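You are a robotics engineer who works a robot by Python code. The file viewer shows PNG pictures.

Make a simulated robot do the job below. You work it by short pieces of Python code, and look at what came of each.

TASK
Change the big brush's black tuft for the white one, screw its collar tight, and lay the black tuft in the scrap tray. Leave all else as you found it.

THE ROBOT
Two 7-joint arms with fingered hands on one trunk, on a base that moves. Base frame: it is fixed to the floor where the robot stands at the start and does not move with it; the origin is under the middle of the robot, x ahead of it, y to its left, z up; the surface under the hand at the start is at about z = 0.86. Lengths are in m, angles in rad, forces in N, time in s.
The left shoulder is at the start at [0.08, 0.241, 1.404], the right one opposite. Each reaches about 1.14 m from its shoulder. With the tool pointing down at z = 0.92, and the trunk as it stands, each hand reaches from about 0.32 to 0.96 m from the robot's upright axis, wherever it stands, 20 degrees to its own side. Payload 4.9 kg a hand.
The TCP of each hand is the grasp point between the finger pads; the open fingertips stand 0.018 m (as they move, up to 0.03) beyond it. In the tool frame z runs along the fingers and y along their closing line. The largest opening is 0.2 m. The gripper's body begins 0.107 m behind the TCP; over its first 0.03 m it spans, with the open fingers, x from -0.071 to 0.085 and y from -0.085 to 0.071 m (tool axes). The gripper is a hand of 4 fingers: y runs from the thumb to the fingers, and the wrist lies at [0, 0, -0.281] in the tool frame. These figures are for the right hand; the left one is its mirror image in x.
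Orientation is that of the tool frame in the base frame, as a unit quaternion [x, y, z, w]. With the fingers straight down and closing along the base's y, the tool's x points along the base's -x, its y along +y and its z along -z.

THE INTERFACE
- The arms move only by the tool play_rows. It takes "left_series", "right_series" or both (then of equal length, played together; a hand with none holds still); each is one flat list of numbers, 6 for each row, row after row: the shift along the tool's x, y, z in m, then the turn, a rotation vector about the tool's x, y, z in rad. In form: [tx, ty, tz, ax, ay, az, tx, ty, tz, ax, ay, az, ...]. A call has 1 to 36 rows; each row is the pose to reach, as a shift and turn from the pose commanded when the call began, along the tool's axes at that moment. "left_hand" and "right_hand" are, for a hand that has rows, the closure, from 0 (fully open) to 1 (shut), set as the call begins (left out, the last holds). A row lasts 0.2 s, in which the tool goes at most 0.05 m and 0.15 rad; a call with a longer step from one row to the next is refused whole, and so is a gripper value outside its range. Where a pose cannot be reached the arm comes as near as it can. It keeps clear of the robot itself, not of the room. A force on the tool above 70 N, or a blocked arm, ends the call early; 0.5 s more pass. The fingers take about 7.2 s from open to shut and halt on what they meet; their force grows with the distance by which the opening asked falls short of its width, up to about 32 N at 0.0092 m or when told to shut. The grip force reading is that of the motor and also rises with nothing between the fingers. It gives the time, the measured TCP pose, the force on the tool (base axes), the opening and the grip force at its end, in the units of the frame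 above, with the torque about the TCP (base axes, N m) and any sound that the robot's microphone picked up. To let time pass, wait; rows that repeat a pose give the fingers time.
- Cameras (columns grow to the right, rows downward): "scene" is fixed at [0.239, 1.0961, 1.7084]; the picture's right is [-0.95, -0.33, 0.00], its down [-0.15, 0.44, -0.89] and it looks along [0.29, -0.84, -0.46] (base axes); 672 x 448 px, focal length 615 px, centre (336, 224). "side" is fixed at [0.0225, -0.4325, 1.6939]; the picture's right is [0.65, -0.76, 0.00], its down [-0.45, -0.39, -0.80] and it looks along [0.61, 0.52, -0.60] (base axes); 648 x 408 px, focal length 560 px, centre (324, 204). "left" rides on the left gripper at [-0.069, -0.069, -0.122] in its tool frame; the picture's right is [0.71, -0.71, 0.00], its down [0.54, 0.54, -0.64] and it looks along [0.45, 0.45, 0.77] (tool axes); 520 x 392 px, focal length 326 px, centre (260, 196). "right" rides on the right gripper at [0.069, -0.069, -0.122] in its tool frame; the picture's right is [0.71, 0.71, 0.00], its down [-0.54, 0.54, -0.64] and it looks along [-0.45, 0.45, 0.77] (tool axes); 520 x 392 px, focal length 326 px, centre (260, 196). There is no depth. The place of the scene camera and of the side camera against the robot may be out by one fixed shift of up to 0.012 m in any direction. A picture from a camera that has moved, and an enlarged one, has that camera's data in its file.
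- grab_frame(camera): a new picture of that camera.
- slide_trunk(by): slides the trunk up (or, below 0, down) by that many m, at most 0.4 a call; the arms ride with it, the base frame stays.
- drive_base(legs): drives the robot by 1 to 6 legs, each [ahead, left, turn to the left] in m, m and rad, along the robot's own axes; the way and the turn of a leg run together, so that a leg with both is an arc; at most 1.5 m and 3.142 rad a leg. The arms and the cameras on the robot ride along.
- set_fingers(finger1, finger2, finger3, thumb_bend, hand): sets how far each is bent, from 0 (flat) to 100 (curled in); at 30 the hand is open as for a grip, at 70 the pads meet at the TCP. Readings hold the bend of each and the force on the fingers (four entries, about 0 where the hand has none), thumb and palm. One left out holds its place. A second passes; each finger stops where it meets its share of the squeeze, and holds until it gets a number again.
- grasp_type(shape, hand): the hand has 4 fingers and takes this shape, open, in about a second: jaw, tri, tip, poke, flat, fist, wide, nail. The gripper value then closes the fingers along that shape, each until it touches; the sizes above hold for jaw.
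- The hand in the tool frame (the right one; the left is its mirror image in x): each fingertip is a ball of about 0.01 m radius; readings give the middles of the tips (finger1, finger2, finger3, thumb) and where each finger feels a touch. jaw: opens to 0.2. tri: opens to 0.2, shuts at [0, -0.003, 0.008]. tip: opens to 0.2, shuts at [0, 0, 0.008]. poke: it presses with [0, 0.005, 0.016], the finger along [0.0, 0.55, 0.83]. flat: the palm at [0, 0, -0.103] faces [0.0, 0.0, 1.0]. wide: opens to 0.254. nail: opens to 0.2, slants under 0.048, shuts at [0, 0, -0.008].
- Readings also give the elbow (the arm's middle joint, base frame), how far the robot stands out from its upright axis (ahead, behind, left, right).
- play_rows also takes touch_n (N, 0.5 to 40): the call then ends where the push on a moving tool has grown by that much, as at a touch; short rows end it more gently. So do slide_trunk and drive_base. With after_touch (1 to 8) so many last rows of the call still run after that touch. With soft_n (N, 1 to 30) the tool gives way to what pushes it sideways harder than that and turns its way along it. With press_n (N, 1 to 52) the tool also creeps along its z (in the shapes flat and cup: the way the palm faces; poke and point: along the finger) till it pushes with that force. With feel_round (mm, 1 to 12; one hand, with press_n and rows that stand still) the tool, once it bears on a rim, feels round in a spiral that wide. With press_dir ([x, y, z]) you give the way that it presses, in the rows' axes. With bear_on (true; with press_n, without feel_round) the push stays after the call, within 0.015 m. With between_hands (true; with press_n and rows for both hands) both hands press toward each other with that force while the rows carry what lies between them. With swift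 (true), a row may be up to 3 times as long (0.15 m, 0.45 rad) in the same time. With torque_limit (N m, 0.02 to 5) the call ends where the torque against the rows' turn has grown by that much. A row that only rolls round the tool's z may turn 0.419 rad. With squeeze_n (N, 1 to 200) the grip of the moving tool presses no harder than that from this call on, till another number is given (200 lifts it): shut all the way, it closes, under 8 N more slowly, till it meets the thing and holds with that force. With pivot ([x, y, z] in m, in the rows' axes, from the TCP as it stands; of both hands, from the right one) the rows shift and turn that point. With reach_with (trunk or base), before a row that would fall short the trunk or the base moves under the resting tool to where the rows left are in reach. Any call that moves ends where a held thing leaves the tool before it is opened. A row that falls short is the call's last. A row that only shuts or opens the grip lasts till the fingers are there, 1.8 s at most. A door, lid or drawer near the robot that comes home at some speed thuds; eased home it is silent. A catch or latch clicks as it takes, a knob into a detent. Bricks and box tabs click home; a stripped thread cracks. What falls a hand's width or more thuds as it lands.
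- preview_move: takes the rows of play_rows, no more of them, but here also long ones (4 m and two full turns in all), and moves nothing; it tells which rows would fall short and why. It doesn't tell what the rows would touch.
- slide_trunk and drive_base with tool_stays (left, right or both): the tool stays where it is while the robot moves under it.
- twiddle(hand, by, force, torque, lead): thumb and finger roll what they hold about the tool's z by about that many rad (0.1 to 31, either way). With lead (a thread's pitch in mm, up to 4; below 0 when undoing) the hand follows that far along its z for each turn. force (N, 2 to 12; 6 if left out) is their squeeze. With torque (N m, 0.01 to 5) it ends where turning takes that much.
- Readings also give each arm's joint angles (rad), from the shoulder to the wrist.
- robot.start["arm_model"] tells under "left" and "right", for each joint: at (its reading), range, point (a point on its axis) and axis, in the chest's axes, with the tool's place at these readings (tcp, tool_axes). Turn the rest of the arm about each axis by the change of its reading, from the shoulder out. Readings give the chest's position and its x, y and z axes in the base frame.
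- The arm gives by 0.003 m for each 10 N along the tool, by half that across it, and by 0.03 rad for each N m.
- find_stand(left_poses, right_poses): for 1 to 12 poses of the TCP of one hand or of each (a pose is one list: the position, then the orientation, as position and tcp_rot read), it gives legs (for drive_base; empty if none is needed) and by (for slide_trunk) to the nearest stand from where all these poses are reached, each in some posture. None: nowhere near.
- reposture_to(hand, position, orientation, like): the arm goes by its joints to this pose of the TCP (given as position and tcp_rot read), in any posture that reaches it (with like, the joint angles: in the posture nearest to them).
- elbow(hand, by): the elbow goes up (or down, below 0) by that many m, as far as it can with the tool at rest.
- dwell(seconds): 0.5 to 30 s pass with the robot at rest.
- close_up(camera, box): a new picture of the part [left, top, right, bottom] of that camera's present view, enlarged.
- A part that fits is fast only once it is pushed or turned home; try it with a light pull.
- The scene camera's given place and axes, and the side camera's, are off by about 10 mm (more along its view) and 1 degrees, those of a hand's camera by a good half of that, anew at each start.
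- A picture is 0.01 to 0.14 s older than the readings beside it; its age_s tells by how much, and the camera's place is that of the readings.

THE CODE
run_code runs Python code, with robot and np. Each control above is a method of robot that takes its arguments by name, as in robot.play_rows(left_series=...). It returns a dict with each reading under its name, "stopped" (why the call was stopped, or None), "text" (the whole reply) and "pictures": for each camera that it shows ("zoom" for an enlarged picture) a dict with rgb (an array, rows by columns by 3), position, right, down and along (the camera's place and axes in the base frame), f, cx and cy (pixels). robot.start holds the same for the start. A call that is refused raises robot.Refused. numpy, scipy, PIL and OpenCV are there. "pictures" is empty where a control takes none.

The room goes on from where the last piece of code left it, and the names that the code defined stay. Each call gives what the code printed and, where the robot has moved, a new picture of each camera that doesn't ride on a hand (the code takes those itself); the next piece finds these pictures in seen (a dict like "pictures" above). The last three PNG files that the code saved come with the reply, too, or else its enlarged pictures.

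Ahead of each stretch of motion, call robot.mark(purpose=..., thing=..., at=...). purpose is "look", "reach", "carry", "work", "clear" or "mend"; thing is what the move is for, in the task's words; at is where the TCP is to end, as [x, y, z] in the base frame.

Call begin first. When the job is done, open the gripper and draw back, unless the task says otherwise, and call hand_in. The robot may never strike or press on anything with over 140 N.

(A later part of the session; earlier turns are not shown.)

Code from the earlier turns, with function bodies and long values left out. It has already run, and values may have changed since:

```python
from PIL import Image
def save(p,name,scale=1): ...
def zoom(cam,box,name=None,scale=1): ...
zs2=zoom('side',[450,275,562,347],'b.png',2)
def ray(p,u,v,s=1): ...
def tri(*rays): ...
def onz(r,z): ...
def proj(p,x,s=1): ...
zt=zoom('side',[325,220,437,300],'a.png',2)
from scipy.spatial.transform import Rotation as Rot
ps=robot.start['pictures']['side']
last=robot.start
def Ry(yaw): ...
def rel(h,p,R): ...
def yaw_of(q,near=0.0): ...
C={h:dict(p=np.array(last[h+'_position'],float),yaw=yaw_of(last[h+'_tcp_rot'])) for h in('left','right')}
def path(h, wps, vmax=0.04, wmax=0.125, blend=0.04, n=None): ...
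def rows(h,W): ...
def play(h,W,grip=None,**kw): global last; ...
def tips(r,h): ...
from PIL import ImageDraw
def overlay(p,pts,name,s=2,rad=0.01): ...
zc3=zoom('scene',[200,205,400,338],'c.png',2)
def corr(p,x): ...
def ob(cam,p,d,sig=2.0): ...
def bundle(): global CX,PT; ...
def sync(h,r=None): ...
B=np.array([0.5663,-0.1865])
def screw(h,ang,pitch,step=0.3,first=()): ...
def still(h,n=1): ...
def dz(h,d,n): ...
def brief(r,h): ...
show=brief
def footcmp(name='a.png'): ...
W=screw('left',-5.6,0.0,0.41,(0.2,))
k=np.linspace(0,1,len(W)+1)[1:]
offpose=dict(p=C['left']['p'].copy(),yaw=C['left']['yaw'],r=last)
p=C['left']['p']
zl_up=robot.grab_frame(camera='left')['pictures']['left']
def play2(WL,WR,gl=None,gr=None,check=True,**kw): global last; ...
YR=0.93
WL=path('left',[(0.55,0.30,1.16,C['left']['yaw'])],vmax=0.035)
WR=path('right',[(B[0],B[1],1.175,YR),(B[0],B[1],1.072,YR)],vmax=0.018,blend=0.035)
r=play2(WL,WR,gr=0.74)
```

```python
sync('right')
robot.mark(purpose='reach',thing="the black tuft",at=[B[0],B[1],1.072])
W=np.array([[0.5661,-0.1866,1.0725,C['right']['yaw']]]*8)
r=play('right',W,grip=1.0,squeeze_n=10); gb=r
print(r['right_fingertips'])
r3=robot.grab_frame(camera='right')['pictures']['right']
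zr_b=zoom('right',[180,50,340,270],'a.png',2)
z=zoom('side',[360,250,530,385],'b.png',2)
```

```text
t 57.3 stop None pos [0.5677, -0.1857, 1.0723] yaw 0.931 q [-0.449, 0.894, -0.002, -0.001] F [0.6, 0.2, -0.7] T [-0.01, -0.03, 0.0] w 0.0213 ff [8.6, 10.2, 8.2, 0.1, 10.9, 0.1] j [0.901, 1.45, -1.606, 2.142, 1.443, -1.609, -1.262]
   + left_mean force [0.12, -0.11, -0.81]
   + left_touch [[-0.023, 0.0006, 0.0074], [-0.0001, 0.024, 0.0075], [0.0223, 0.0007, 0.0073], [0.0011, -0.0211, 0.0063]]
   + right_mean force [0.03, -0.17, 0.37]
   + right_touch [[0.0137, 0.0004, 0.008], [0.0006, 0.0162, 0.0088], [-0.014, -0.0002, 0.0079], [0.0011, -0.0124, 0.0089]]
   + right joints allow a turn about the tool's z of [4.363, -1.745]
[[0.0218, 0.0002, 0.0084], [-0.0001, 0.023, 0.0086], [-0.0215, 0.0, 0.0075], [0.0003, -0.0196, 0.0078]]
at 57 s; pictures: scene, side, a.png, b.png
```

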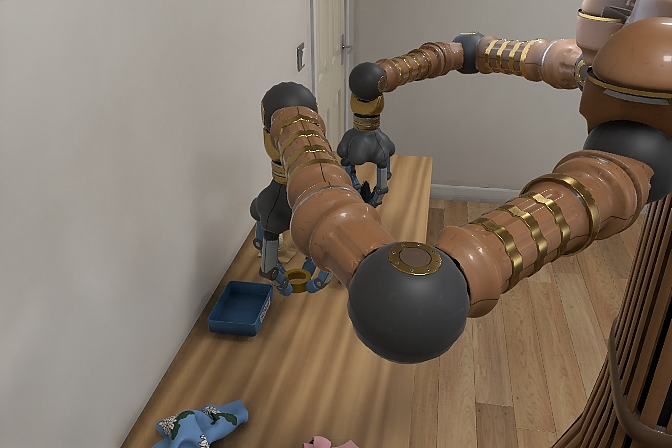

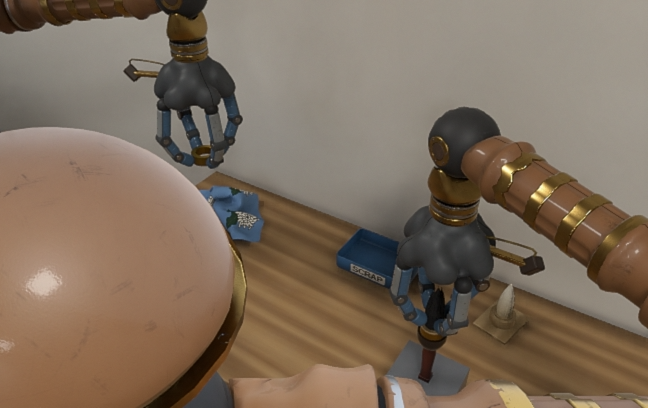

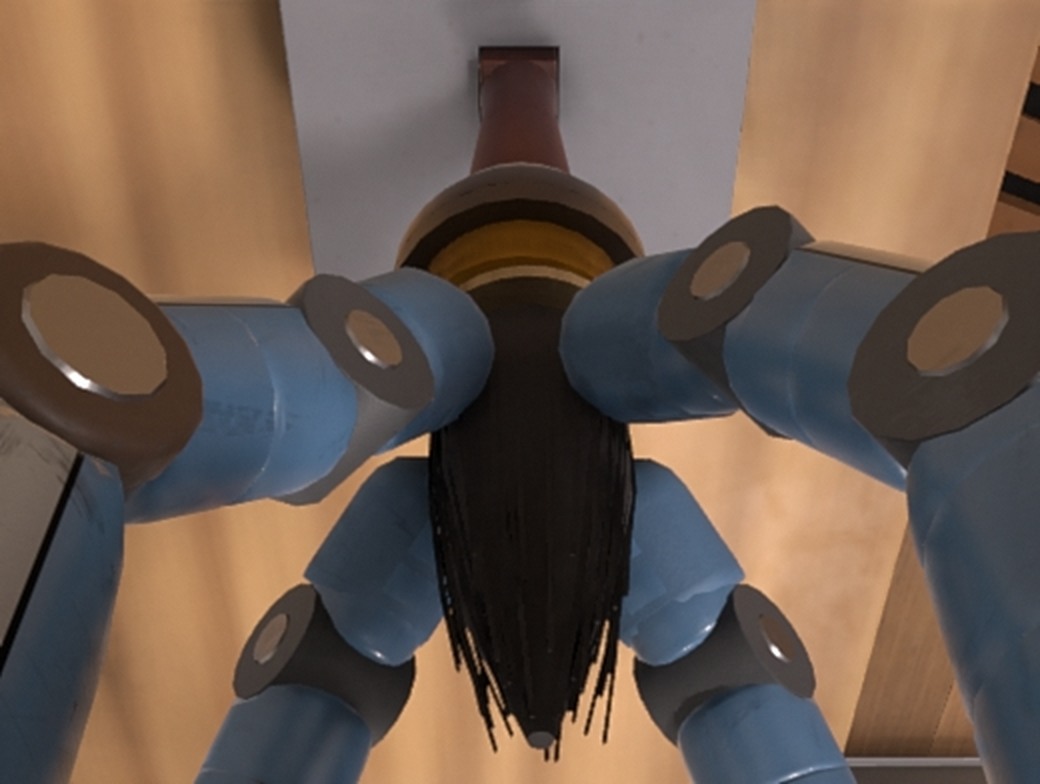

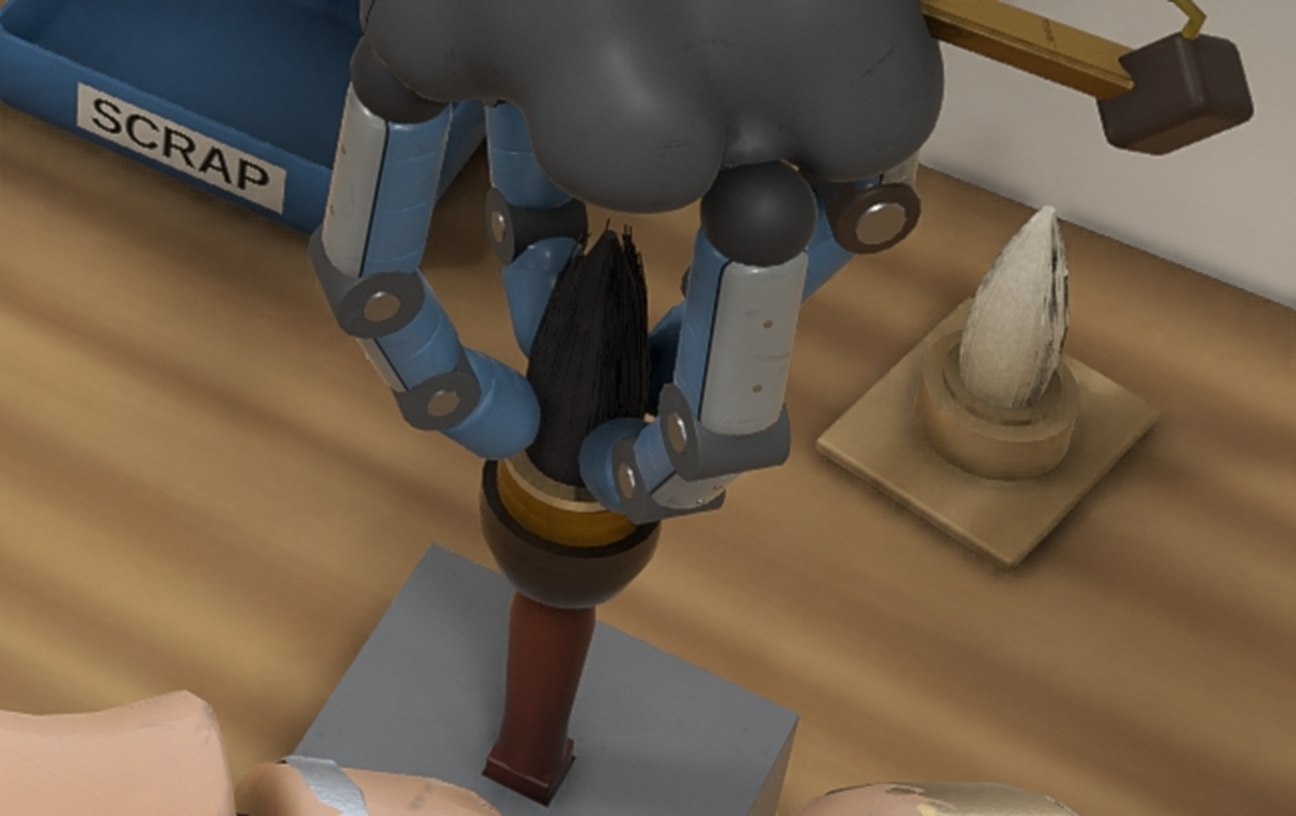

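```python
seat=dict(p=C['right']['p'].copy(),yaw=C['right']['yaw'])
robot.mark(purpose='carry',thing="the black tuft",at=[0.78,0.063,0.91])
p=C['right']['p']
r=play('right',path('right',[(p[0],p[1],p[2]+0.035,C['right']['yaw'])],vmax=0.008))
zr_c=zoom('right',[180,30,340,250],'a.png',2)
zs6=zoom('side',[360,250,530,385],'b.png',2)
l3=robot.grab_frame(camera='left')['pictures']['left']; save(l3,'c.png',2)
```

```text
t 59.0 stop None pos [0.5664, -0.1852, 1.1057] yaw 0.931 q [-0.449, 0.894, -0.003, 0.0] F [0.1, 0.3, 0.7] T [0.04, 0.01, 0.04] w 0.0216 ff [8.8, 10.3, 8.3, 0.1, 10.9, 0.0] j [0.895, 1.492, -1.548, 2.149, 1.51, -1.634, -1.253]
   + left_touch [[-0.023, 0.0009, 0.0078], [-0.0004, 0.0237, 0.0072], [0.0224, -0.0001, 0.0076], [-0.0003, -0.0219, 0.0067]]
   + right_touch [[0.0147, 0.0004, 0.008], [-0.0004, 0.016, 0.0097], [-0.0137, 0.0006, 0.0081], [0.0, -0.0138, 0.0089]]
   + right joints allow a turn about the tool's z of [4.189, -1.745]
at 59 s; pictures: scene, side, a.png, b.png, c.png
```

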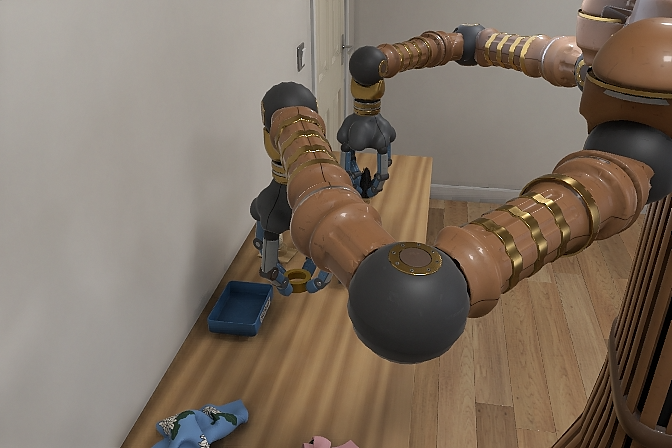

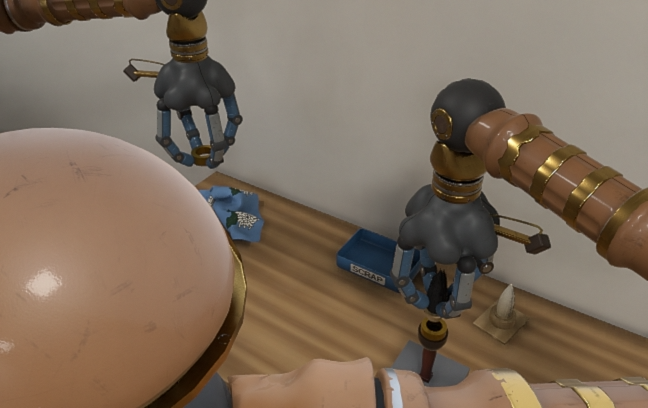

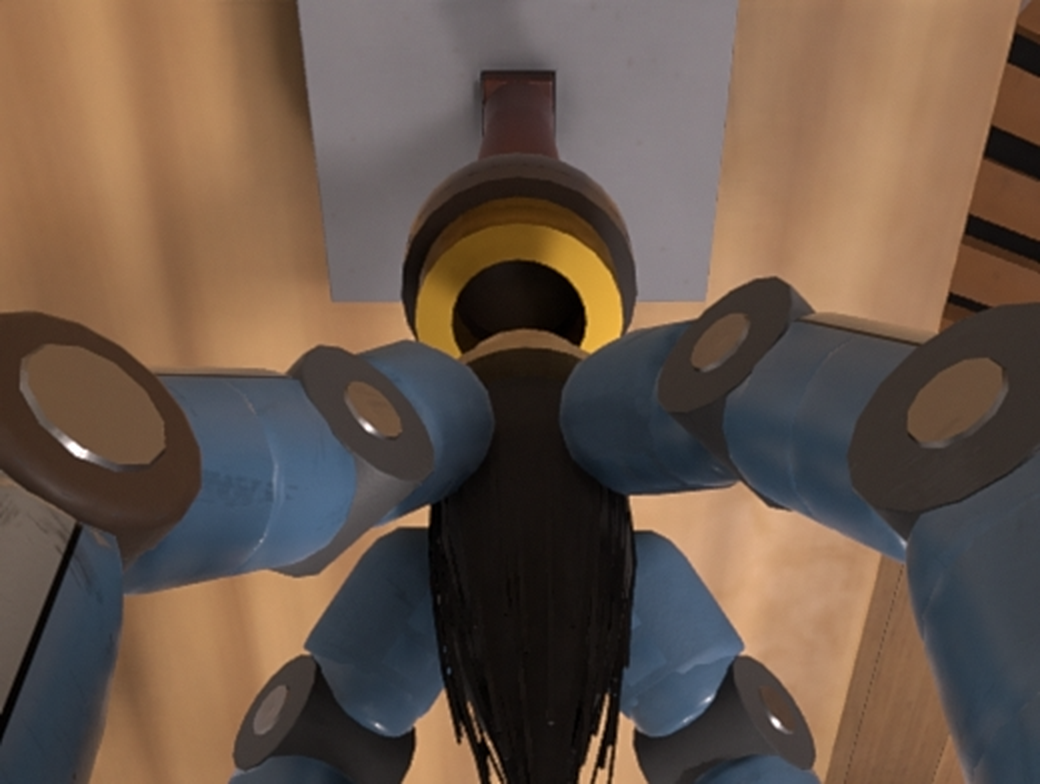

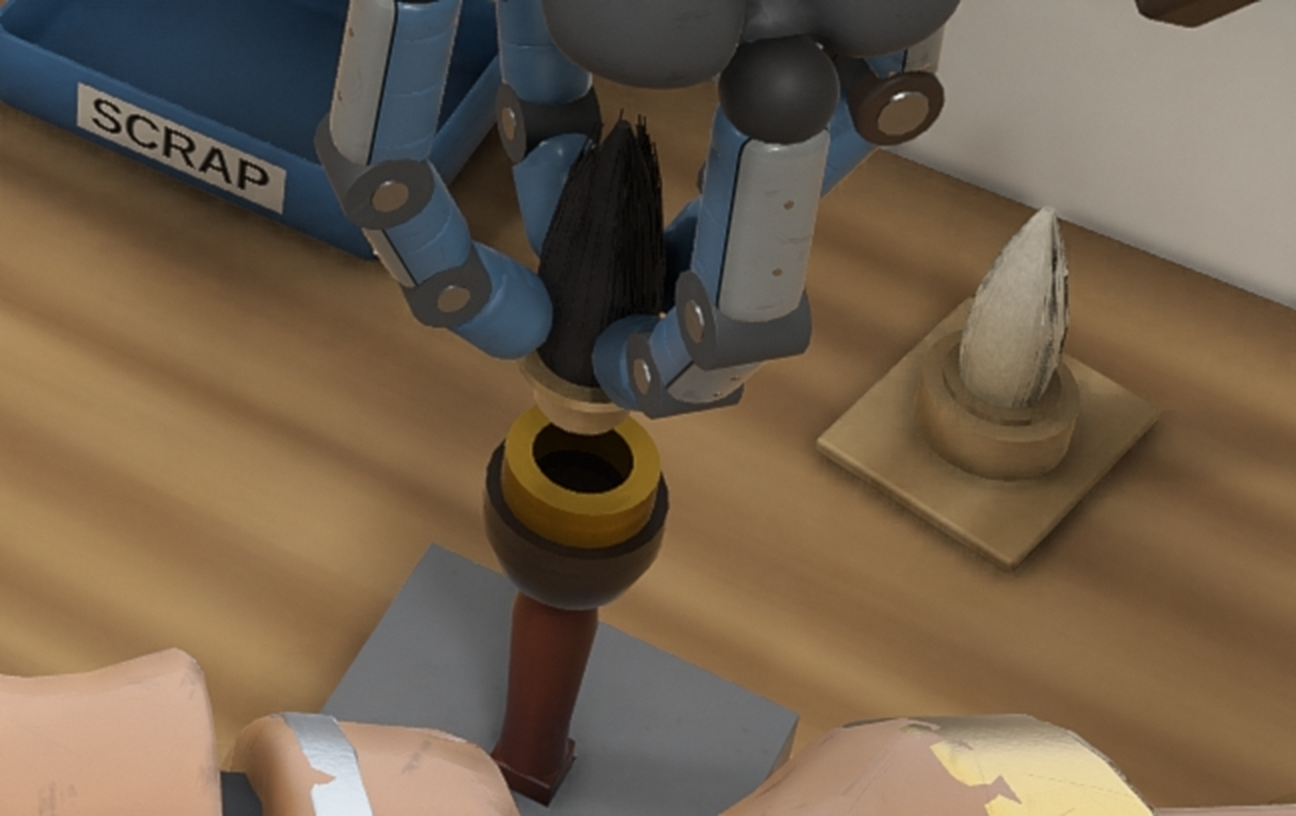

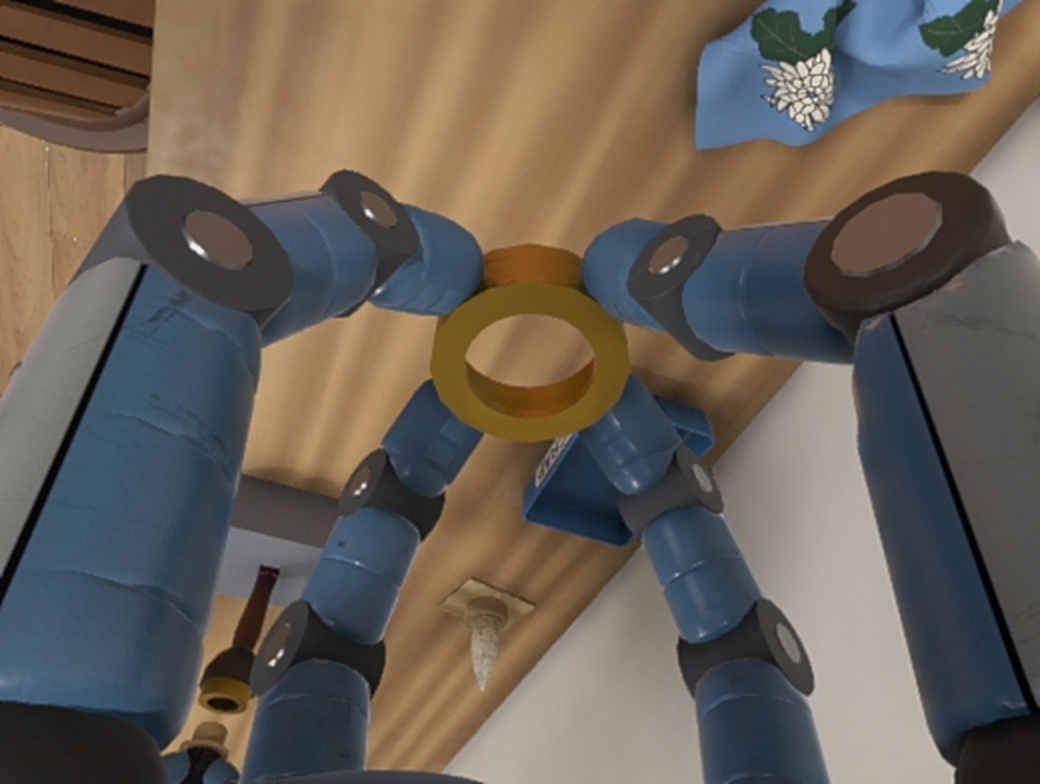

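```python
zl3=zoom('left',[65,315,165,392],'a.png',2)
zs7=zoom('side',[380,280,492,352],'b.png',2)
ct=corr(zt,CX['side']);cc=corr(zc3,CX['scene'])
TC=np.array([tri(ray(ct,*a,2),ray(cc,*b,2))[0] for a,b in [((868,630),(484,537)),((1088,335),(203,514)),((445,88),(55,772)),((200,345),(366,803))]])
print(TC,TC.mean(0))
cs=corr(ps,CX['side'])
w1,w2=[onz(ray(cs,u,v),0.86) for u,v in [(216,171),(647,337)]];print(w1,w2,onz(ray(cc,445,0,2),0.86),onz(ray(cc,0,740,2),0.86))
nw=np.array([w1[1]-w2[1],w2[0]-w1[0]]);nw/=np.linalg.norm(nw);print(nw,(w1[:2]-TC.mean(0)[:2])@nw,(w1[:2]-PT['wtip'][:2])@nw)
def circles(p,cs_,name,s=2):
    im=Image.fromarray(np.asarray(p['rgb']).astype(np.uint8)); im=im.resize((im.width*s,im.height*s),Image.LANCZOS); d=ImageDraw.Draw(im)
    for (x,y,z,rad) in cs_:
        for t in np.linspace(0,2*np.pi,48):
            u=proj(p,[x+rad*np.cos(t),y+rad*np.sin(t),z],s); d.ellipse([u[0]-1,u[1]-1,u[0]+1,u[1]+1],fill=(255,0,0))
    im.save(name)
circles(corr(zs7,CX['side']),[(*B,1.042,0.0194),(*B,1.042,0.0125),(*B,1.030,0.023),(*B,1.077,0.018),(*B,1.064,0.0115)],'b.png')
w=PT['wtip']
circles(corr(zs2,CX['side']),[(w[0],w[1],0.883,0.0245),(w[0],w[1],0.8855,0.018),(w[0],w[1],0.864,0.0245)],'c.png')
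```

```text
[[ 0.7464 -0.0208  0.8946]
 [ 0.8491 -0.0055  0.8936]
 [ 0.8267  0.1462  0.8939]
 [ 0.7236  0.1312  0.8953]] [0.78645  0.062775 0.89435 ]
[0.8012 0.6192 0.86  ] [ 0.9536 -0.4329  0.86  ] [ 0.9593 -0.4706  0.86  ] [0.8783 0.0967 0.86  ]
[0.98967105 0.14335697] 0.09436504957928893 0.10958523523190089
at 59 s; pictures: a.png, b.png, c.png
```

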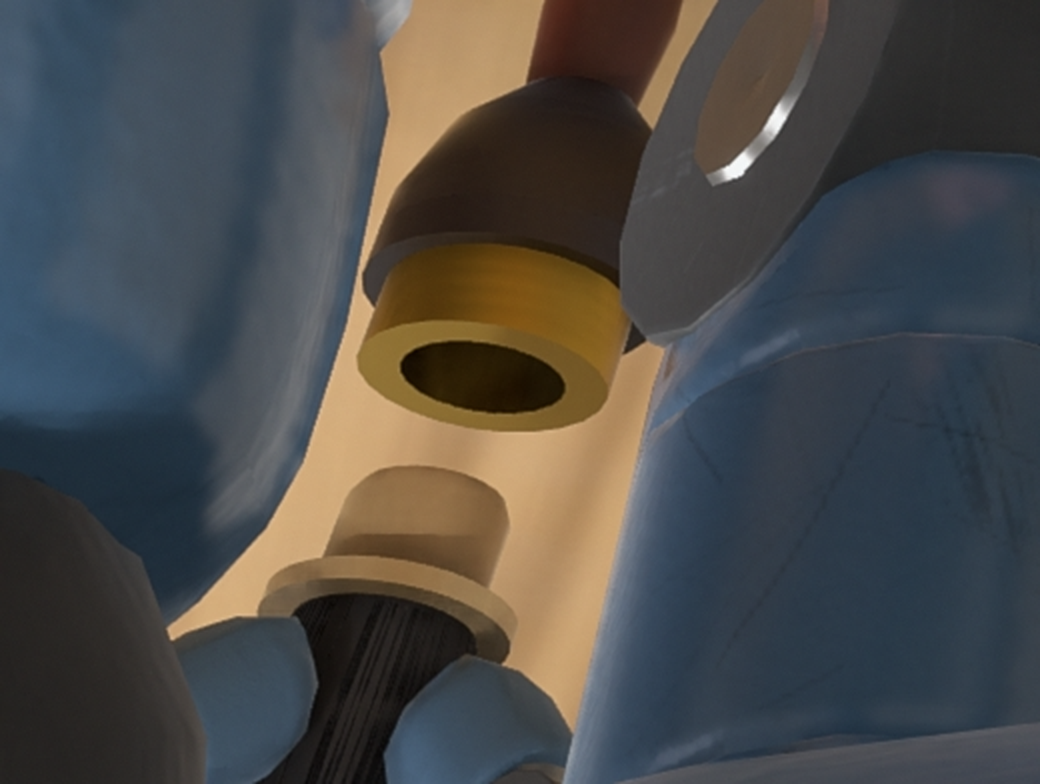

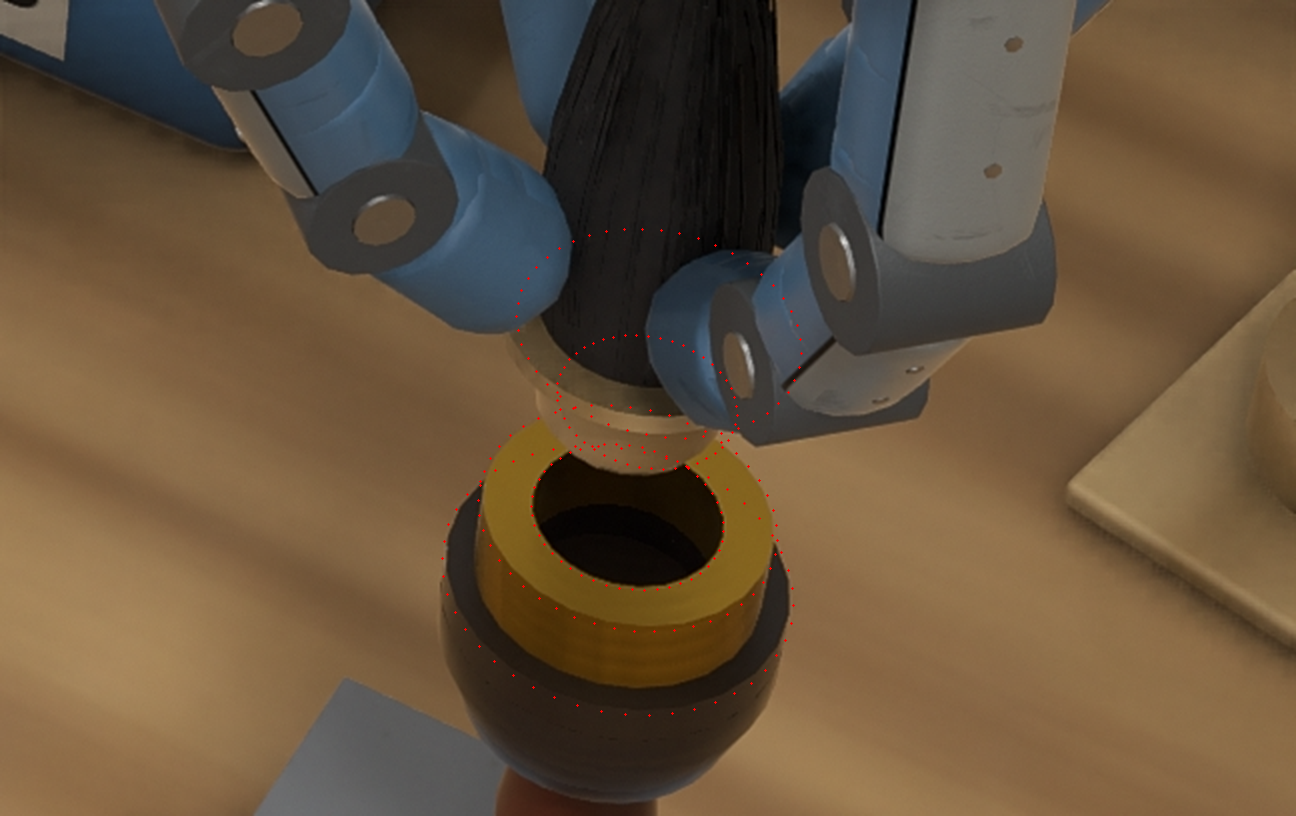

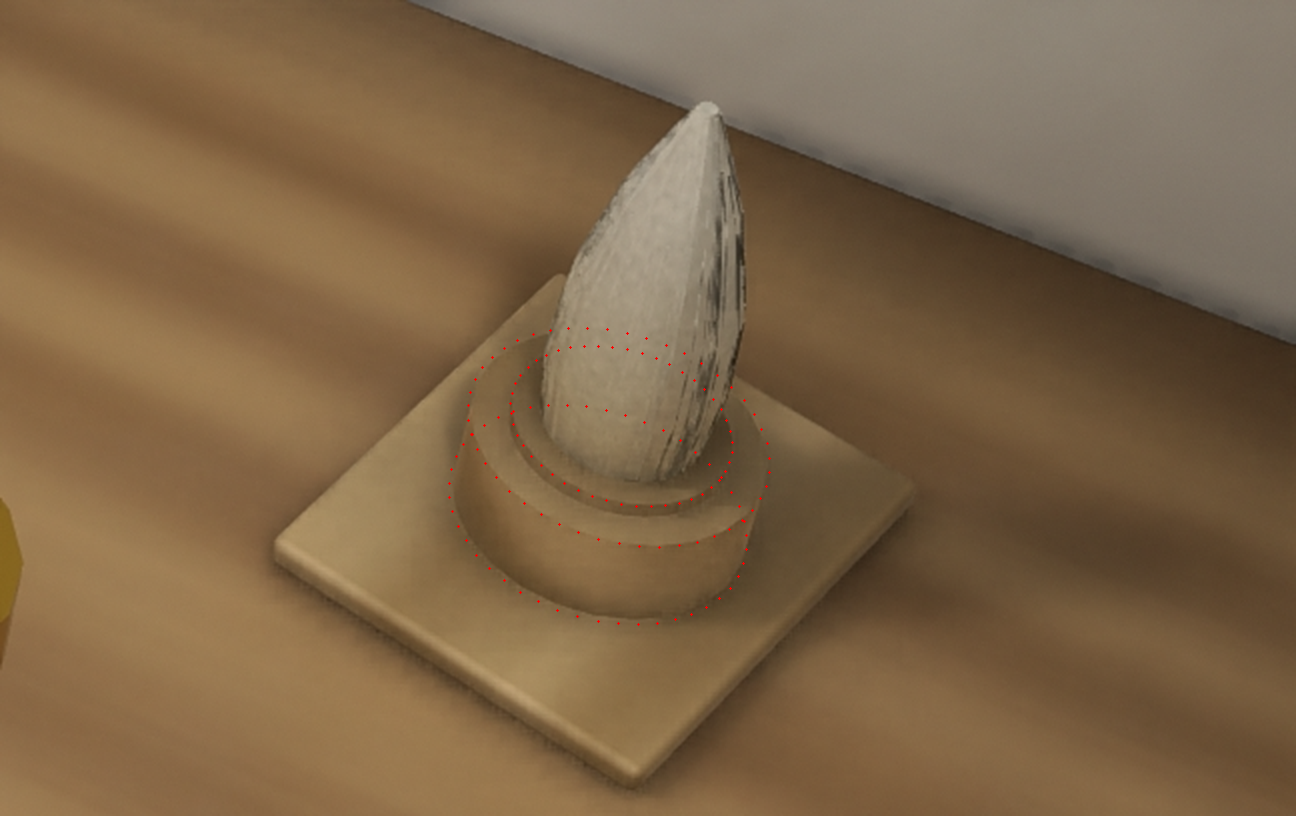

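```python
robot.mark(purpose='carry',thing="the black tuft",at=[0.781,0.062,0.907])
y=C['right']['yaw'];p=C['right']['p']
W=path('right',[(p[0]+0.035,p[1]+0.04,p[2]+0.005,y),(0.781,0.062,1.0,y),(0.781,0.062,0.916,y)],vmax=0.03,blend=0.05)
pv=robot.preview_move(right_series=rows('right',W)); print(pv['text'])
if 'every row is in reach' in pv['text']:
    r=play('right',W)
    if not r['stopped']:
        r=play('right',dz('right',-0.014,10),touch_n=2.5)
    z=zoom('side',[310,190,470,310],'a.png',2)
    z=zoom('scene',[180,240,320,345],'b.png',2)
    save(robot.grab_frame(camera='right')['pictures']['right'],'c.png',2)
```

```text
every row is in reach
right fingertips at the last pose, as now bent (base frame): [[0.769, 0.044, 0.906], [0.764, 0.076, 0.905], [0.795, 0.079, 0.906], [0.798, 0.051, 0.906]]
t 63.0 stop None pos [0.7823, 0.0617, 0.9141] yaw 0.931 q [-0.449, 0.894, -0.003, -0.001] F [0.1, 0.4, 0.8] T [0.0, -0.01, 0.03] w 0.0219 ff [9.1, 10.5, 8.1, 0.1, 11.2, 0.0] j [0.112, 1.302, -1.623, 1.054, 1.353, -1.395, -1.534]
   + left_touch [[-0.0228, 0.0003, 0.0068], [-0.0005, 0.0236, 0.0075], [0.0217, 0.0001, 0.0082], [0.0003, -0.0215, 0.0067]]
   + right_touch [[0.0136, 0.0012, 0.0083], [-0.0001, 0.0164, 0.0097], [-0.014, -0.0001, 0.0084], [0.0004, -0.0133, 0.0097]]
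   + right joints allow a turn about the tool's z of [4.712, -1.396]
t 64.7 stop stopped in row 6 (right hand): the force on the tool changed by as much as was asked; the commanded pose now lies on the row's line, as far along as the tool got pos [0.7843, 0.0627, 0.9098] yaw 0.931 q [-0.449, 0.894, -0.002, -0.001] F [-0.3, -0.6, 0.3] T [0.0, 0.02, -0.04] w 0.0222 ff [9.6, 10.8, 8.3, 0.0, 11.4, 0.0] j [0.106, 1.297, -1.621, 1.04, 1.349, -1.389, -1.541]
   + left_touch [[-0.0224, 0.0002, 0.0068], [-0.0009, 0.0238, 0.0067], [0.0218, -0.0008, 0.008], [0.0, -0.0222, 0.0072]]
   + right_touch [[0.0136, -0.0006, 0.0079], [-0.0003, 0.0165, 0.009], [-0.0146, -0.0002, 0.008], [0.0, -0.0131, 0.009]]
   + right joints allow a turn about the tool's z of [4.712, -1.396]
   + stopped in row 6 (right hand) the force on the tool changed by as much as was asked; the commanded pose now lies on the row's line, as far along as the tool got
at 65 s; pictures: scene, side, a.png, b.png, c.png
```

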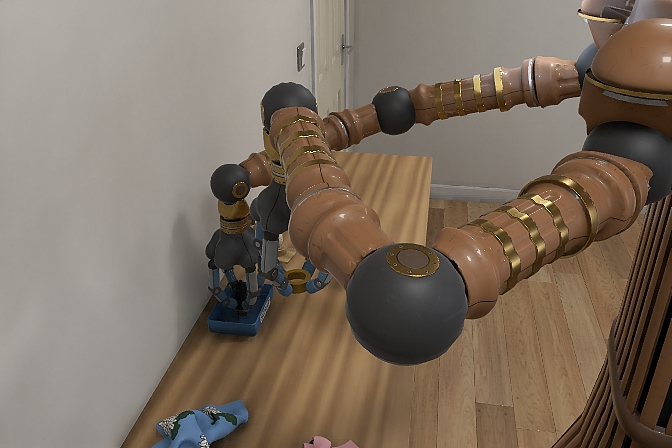

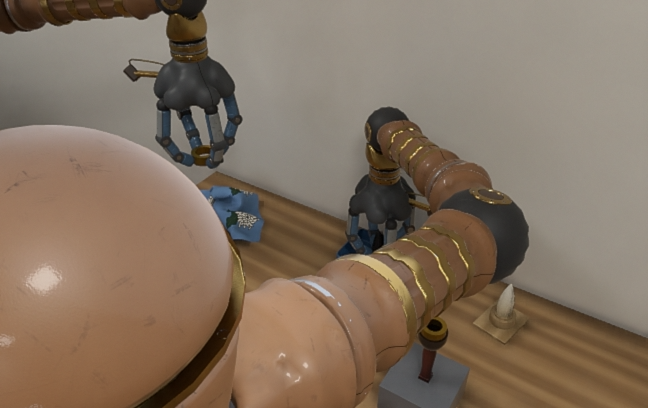

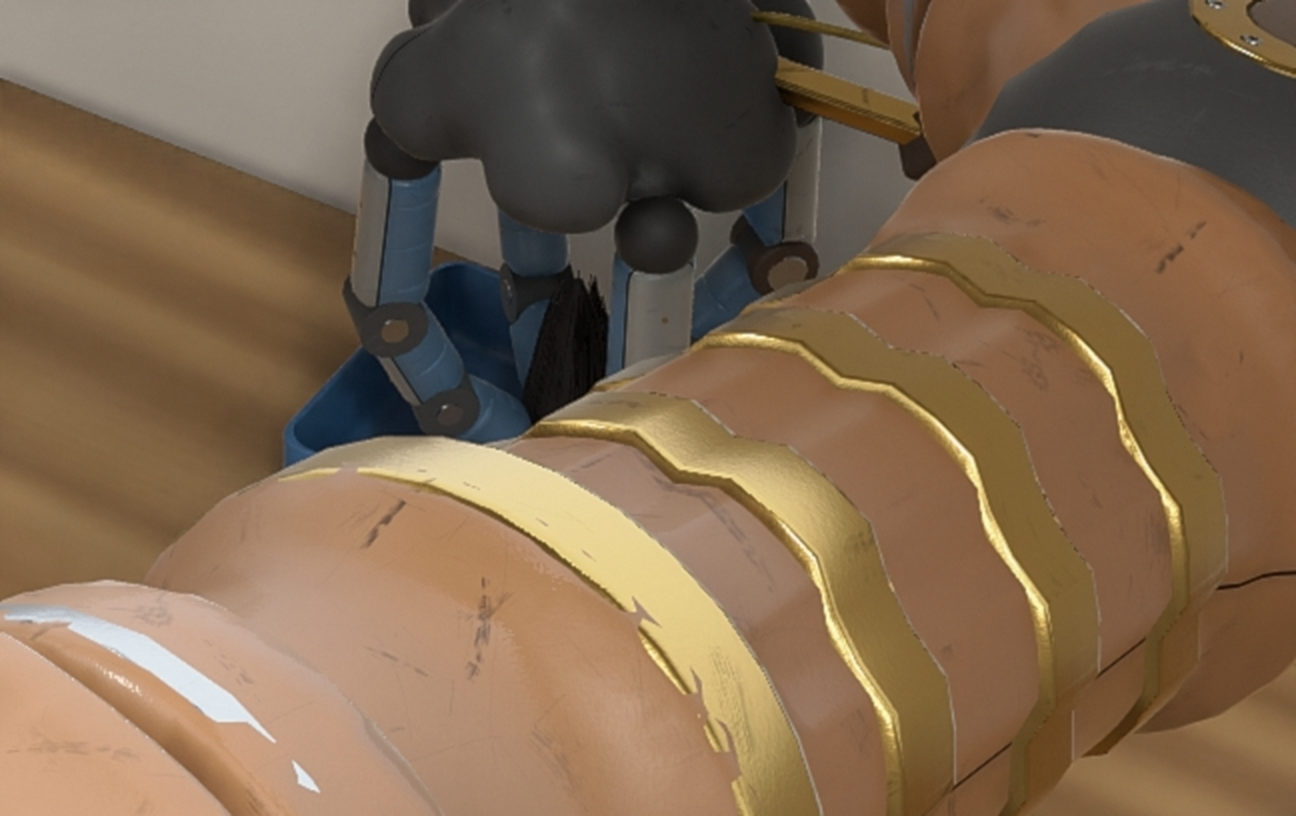

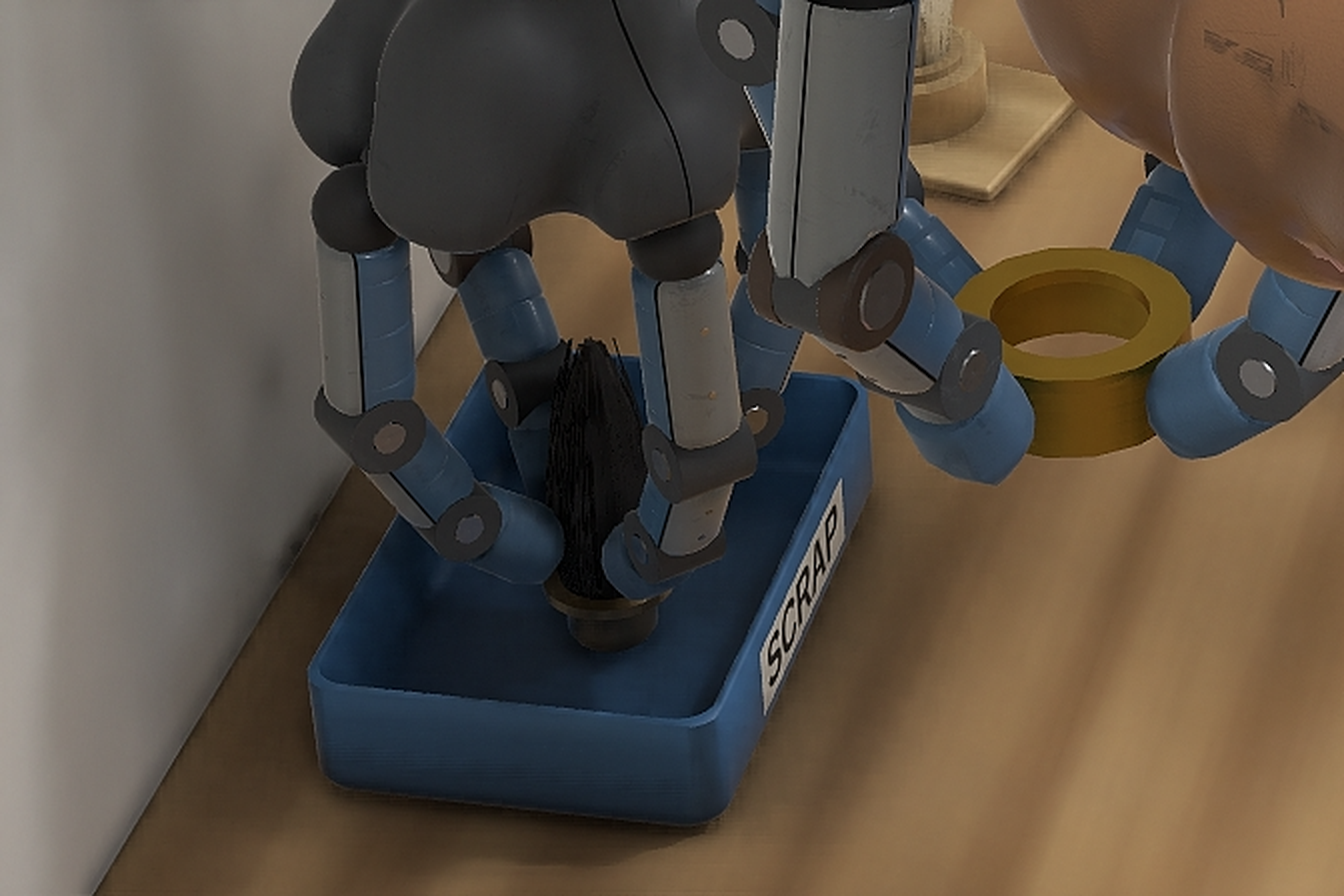

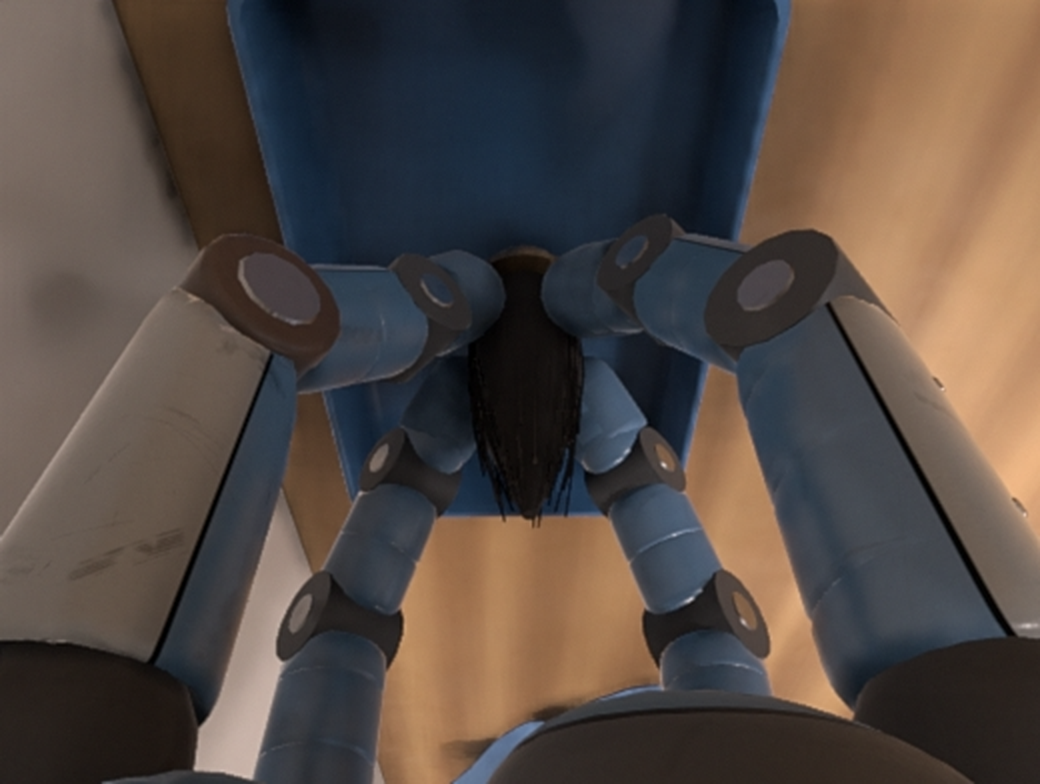

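```python
C['right']['p']=np.array([0.7822,0.0622,0.9087])
robot.mark(purpose='clear',thing="the black tuft",at=[0.782,0.062,1.0])
r=play('right',still('right'),grip=0.74)
robot.mark(purpose='reach',thing="the white tuft",at=[0.8104,-0.2089,0.9135])
y=C['right']['yaw'];p=C['right']['p']
W=path('right',[(p[0],p[1],1.025,y),(0.8104,-0.2089,1.025,y),(0.8104,-0.2089,0.9135,y)],vmax=0.024,blend=0.035)
pv=robot.preview_move(right_series=rows('right',W)); print(len(W),pv['text'])
if 'every row is in reach' in pv['text'] and r['right_grip_width']>0.045:
    r=play('right',W)
    r4=robot.grab_frame(camera='right')['pictures']['right']; save(r4,'a.png',2)
    rad=r['right_grip_width']/2+0.01
    TR=np.array([0.8104,-0.2089,0.9135])+Ry(y).apply([[rad,0,0.008],[0,rad,0.008],[-rad,0,0.008],[0,-rad,0.008]])
    zs8=zoom('side',[430,255,590,360]); overlay(corr(zs8,CX['side']),TR,'b.png')
    z=zoom('left',[190,270,310,380],'c.png',2)
```

```text
t 66.3 stop None pos [0.7842, 0.0628, 0.9096] yaw 0.931 q [-0.449, 0.894, -0.003, -0.001] F [0.3, -0.1, -1.1] T [0.06, -0.02, 0.02] w 0.0521 ff [0.0, 0.0, 0.0, 0.0, 0.0, 0.1] j [0.108, 1.297, -1.621, 1.042, 1.349, -1.389, -1.541]
   + left_mean force [-0.07, 0.08, -0.76]
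   + left_touch [[-0.0236, 0.0008, 0.0065], [0.0006, 0.0238, 0.008], [0.0219, 0.0001, 0.0077], [-0.0006, -0.0222, 0.0068]]
   + right_mean force [-0.14, 0.03, 0.37]
   + right joints allow a turn about the tool's z of [4.712, -1.396]
22 every row is in reach
right fingertips at the last pose, as now bent (base frame): [[0.789, -0.238, 0.907], [0.782, -0.187, 0.907], [0.831, -0.181, 0.907], [0.839, -0.23, 0.907]]
t 71.2 stop None pos [0.8096, -0.2074, 0.9142] yaw 0.931 q [-0.449, 0.894, -0.001, -0.001] F [0.3, 0.0, -1.2] T [-0.02, 0.01, -0.02] w 0.0524 ff [0.0, 0.0, 0.0, 0.0, 0.1, 0.0] j [0.56, 1.295, -1.648, 1.22, 1.33, -1.407, -1.813]
   + left_touch [[-0.0237, 0.0001, 0.0077], [-0.0005, 0.0243, 0.0069], [0.0216, -0.0002, 0.0087], [-0.0006, -0.0228, 0.0067]]
   + right joints allow a turn about the tool's z of [5.061, -1.047]
b.png [ 0.7888 -0.2379  0.9055] [686.6 500.7]
b.png [ 0.7814 -0.1873  0.9055] [475.4 414.2]
b.png [ 0.832  -0.1799  0.9055] [545.3 284.8]
b.png [ 0.8394 -0.2305  0.9055] [751.1 365.9]
at 71 s; pictures: scene, side, a.png, b.png, c.png
```

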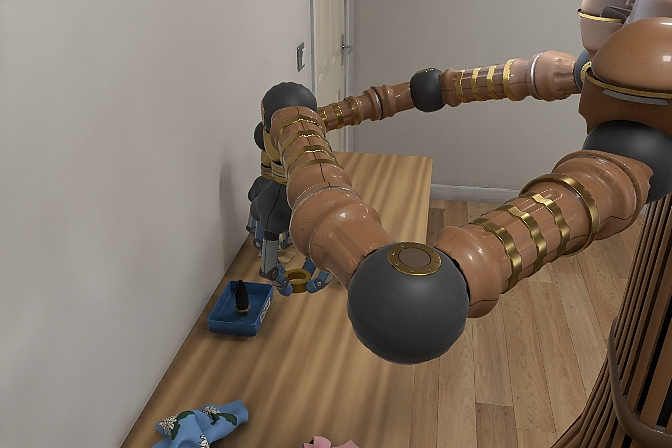

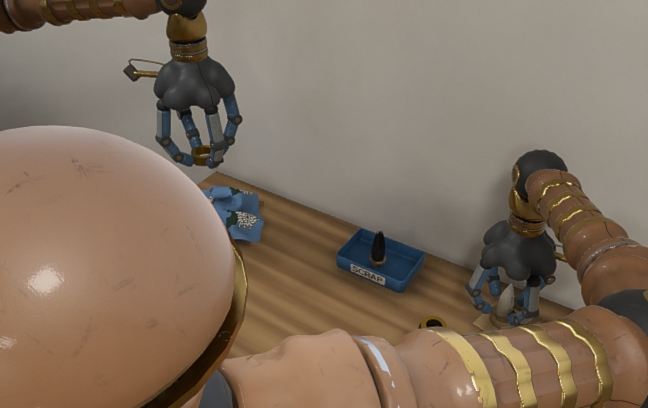

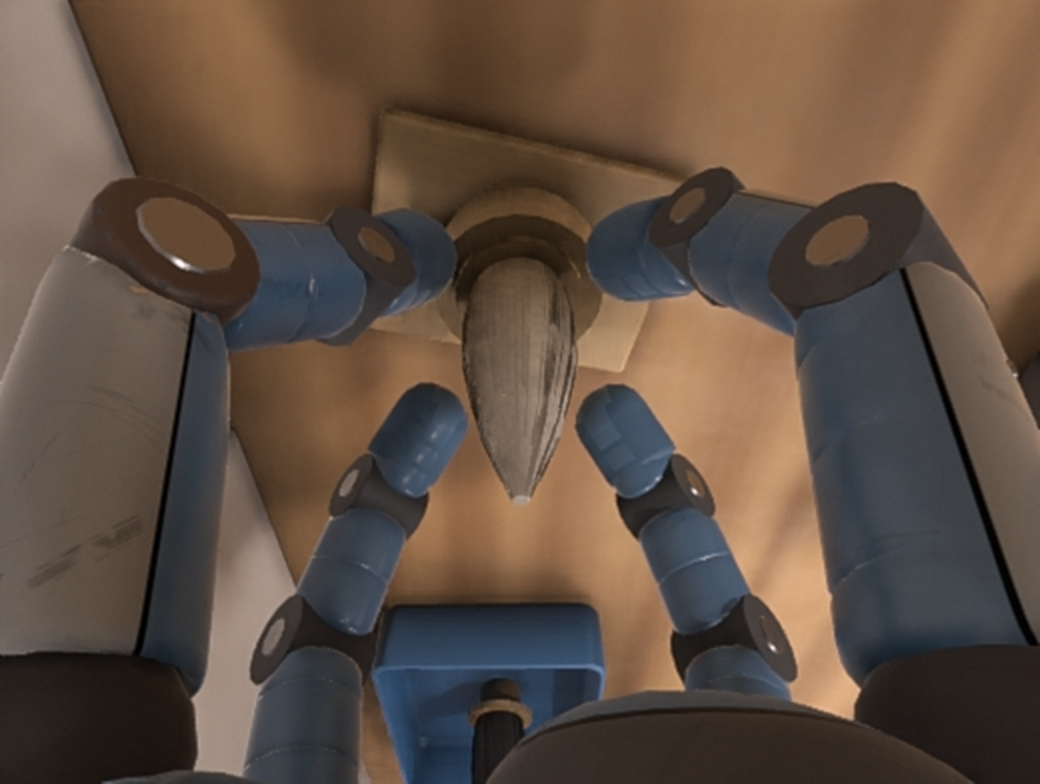

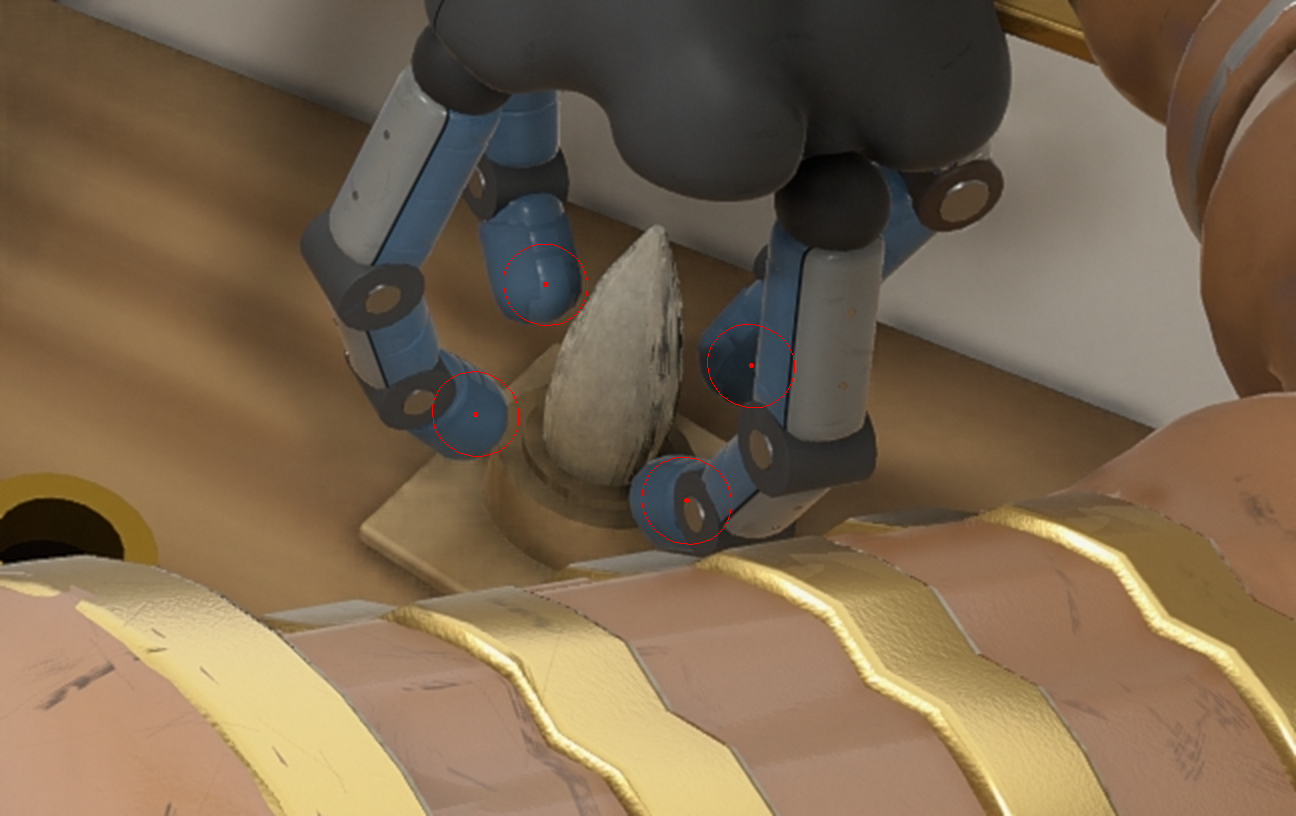

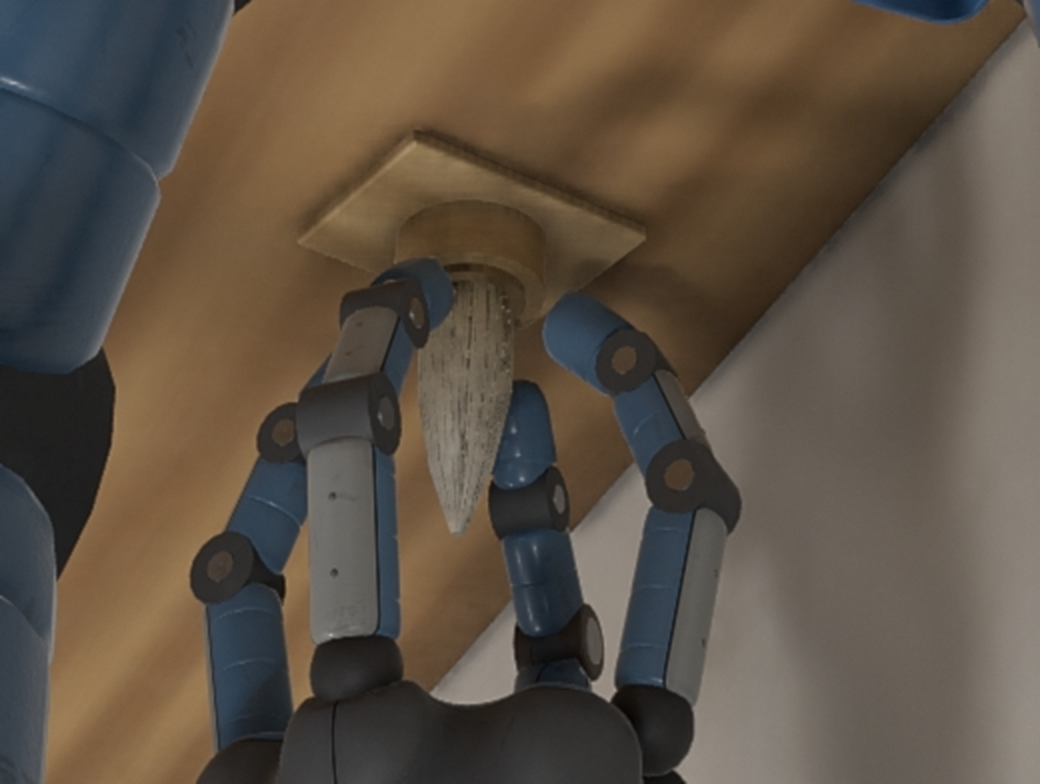

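```python
y=C['right']['yaw'];p=C['right']['p']+[0.0008,-0.0023,-0.0003]
robot.mark(purpose='reach',thing="the white tuft",at=[float(v) for v in p])
r=play('right',np.array([np.r_[p,y]]*8),grip=1.0,squeeze_n=10); gw=r
print(r['right_fingertips'])
zr_w=zoom('right',[180,50,340,270],'a.png',2)
if min(np.array(r['right_finger forces'])[[0,1,2,4]])>4:
    robot.mark(purpose='carry',thing="the white tuft",at=[B[0],B[1],1.072])
    r=play('right',path('right',[(p[0],p[1],p[2]+0.03,y)],vmax=0.008))
    z=zoom('side',[430,255,590,360],'b.png',2)
    z=zoom('left',[190,270,310,380],'c.png',2)
```

```text
t 73.2 stop None pos [0.8092, -0.2106, 0.9146] yaw 0.931 q [-0.449, 0.894, -0.002, -0.001] F [0.5, 0.4, 0.7] T [-0.03, 0.0, -0.02] w 0.0218 ff [11.1, 8.7, 10.7, 0.1, 10.0, 0.1] j [0.564, 1.293, -1.646, 1.216, 1.33, -1.407, -1.819]
   + left_mean force [-0.18, -0.19, -0.86]
   + left_touch [[-0.0222, 0.0001, 0.0073], [-0.0002, 0.0248, 0.0071], [0.022, 0.0006, 0.0084], [-0.0007, -0.0218, 0.0065]]
   + right_mean force [0.04, -0.06, 0.56]
   + right_touch [[0.0125, 0.0007, 0.0094], [-0.0016, 0.0151, 0.0099], [-0.0158, 0.0004, 0.0081], [0.0004, -0.0146, 0.0085]]
   + right joints allow a turn about the tool's z of [5.061, -1.047]
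[[0.0202, 0.0005, 0.0088], [-0.0002, 0.0218, 0.0079], [-0.0214, 0.0001, 0.0089], [0.0006, -0.021, 0.0083]]
t 74.7 stop None pos [0.8107, -0.2103, 0.9453] yaw 0.931 q [-0.449, 0.894, -0.001, -0.001] F [-0.7, -0.1, 0.3] T [-0.03, 0.01, 0.02] w 0.0218 ff [11.2, 8.6, 10.5, 0.0, 10.2, 0.0] j [0.574, 1.333, -1.634, 1.25, 1.358, -1.436, -1.805]
   + left_touch [[-0.0226, 0.0004, 0.0073], [0.0009, 0.0238, 0.0073], [0.0219, 0.0001, 0.0083], [0.0012, -0.0224, 0.0075]]
   + right_touch [[0.0131, 0.0007, 0.009], [-0.0001, 0.015, 0.0086], [-0.0148, 0.0, 0.008], [-0.0013, -0.0139, 0.0082]]
   + right joints allow a turn about the tool's z of [5.76, -1.047]
at 75 s; pictures: scene, side, a.png, b.png, c.png
```

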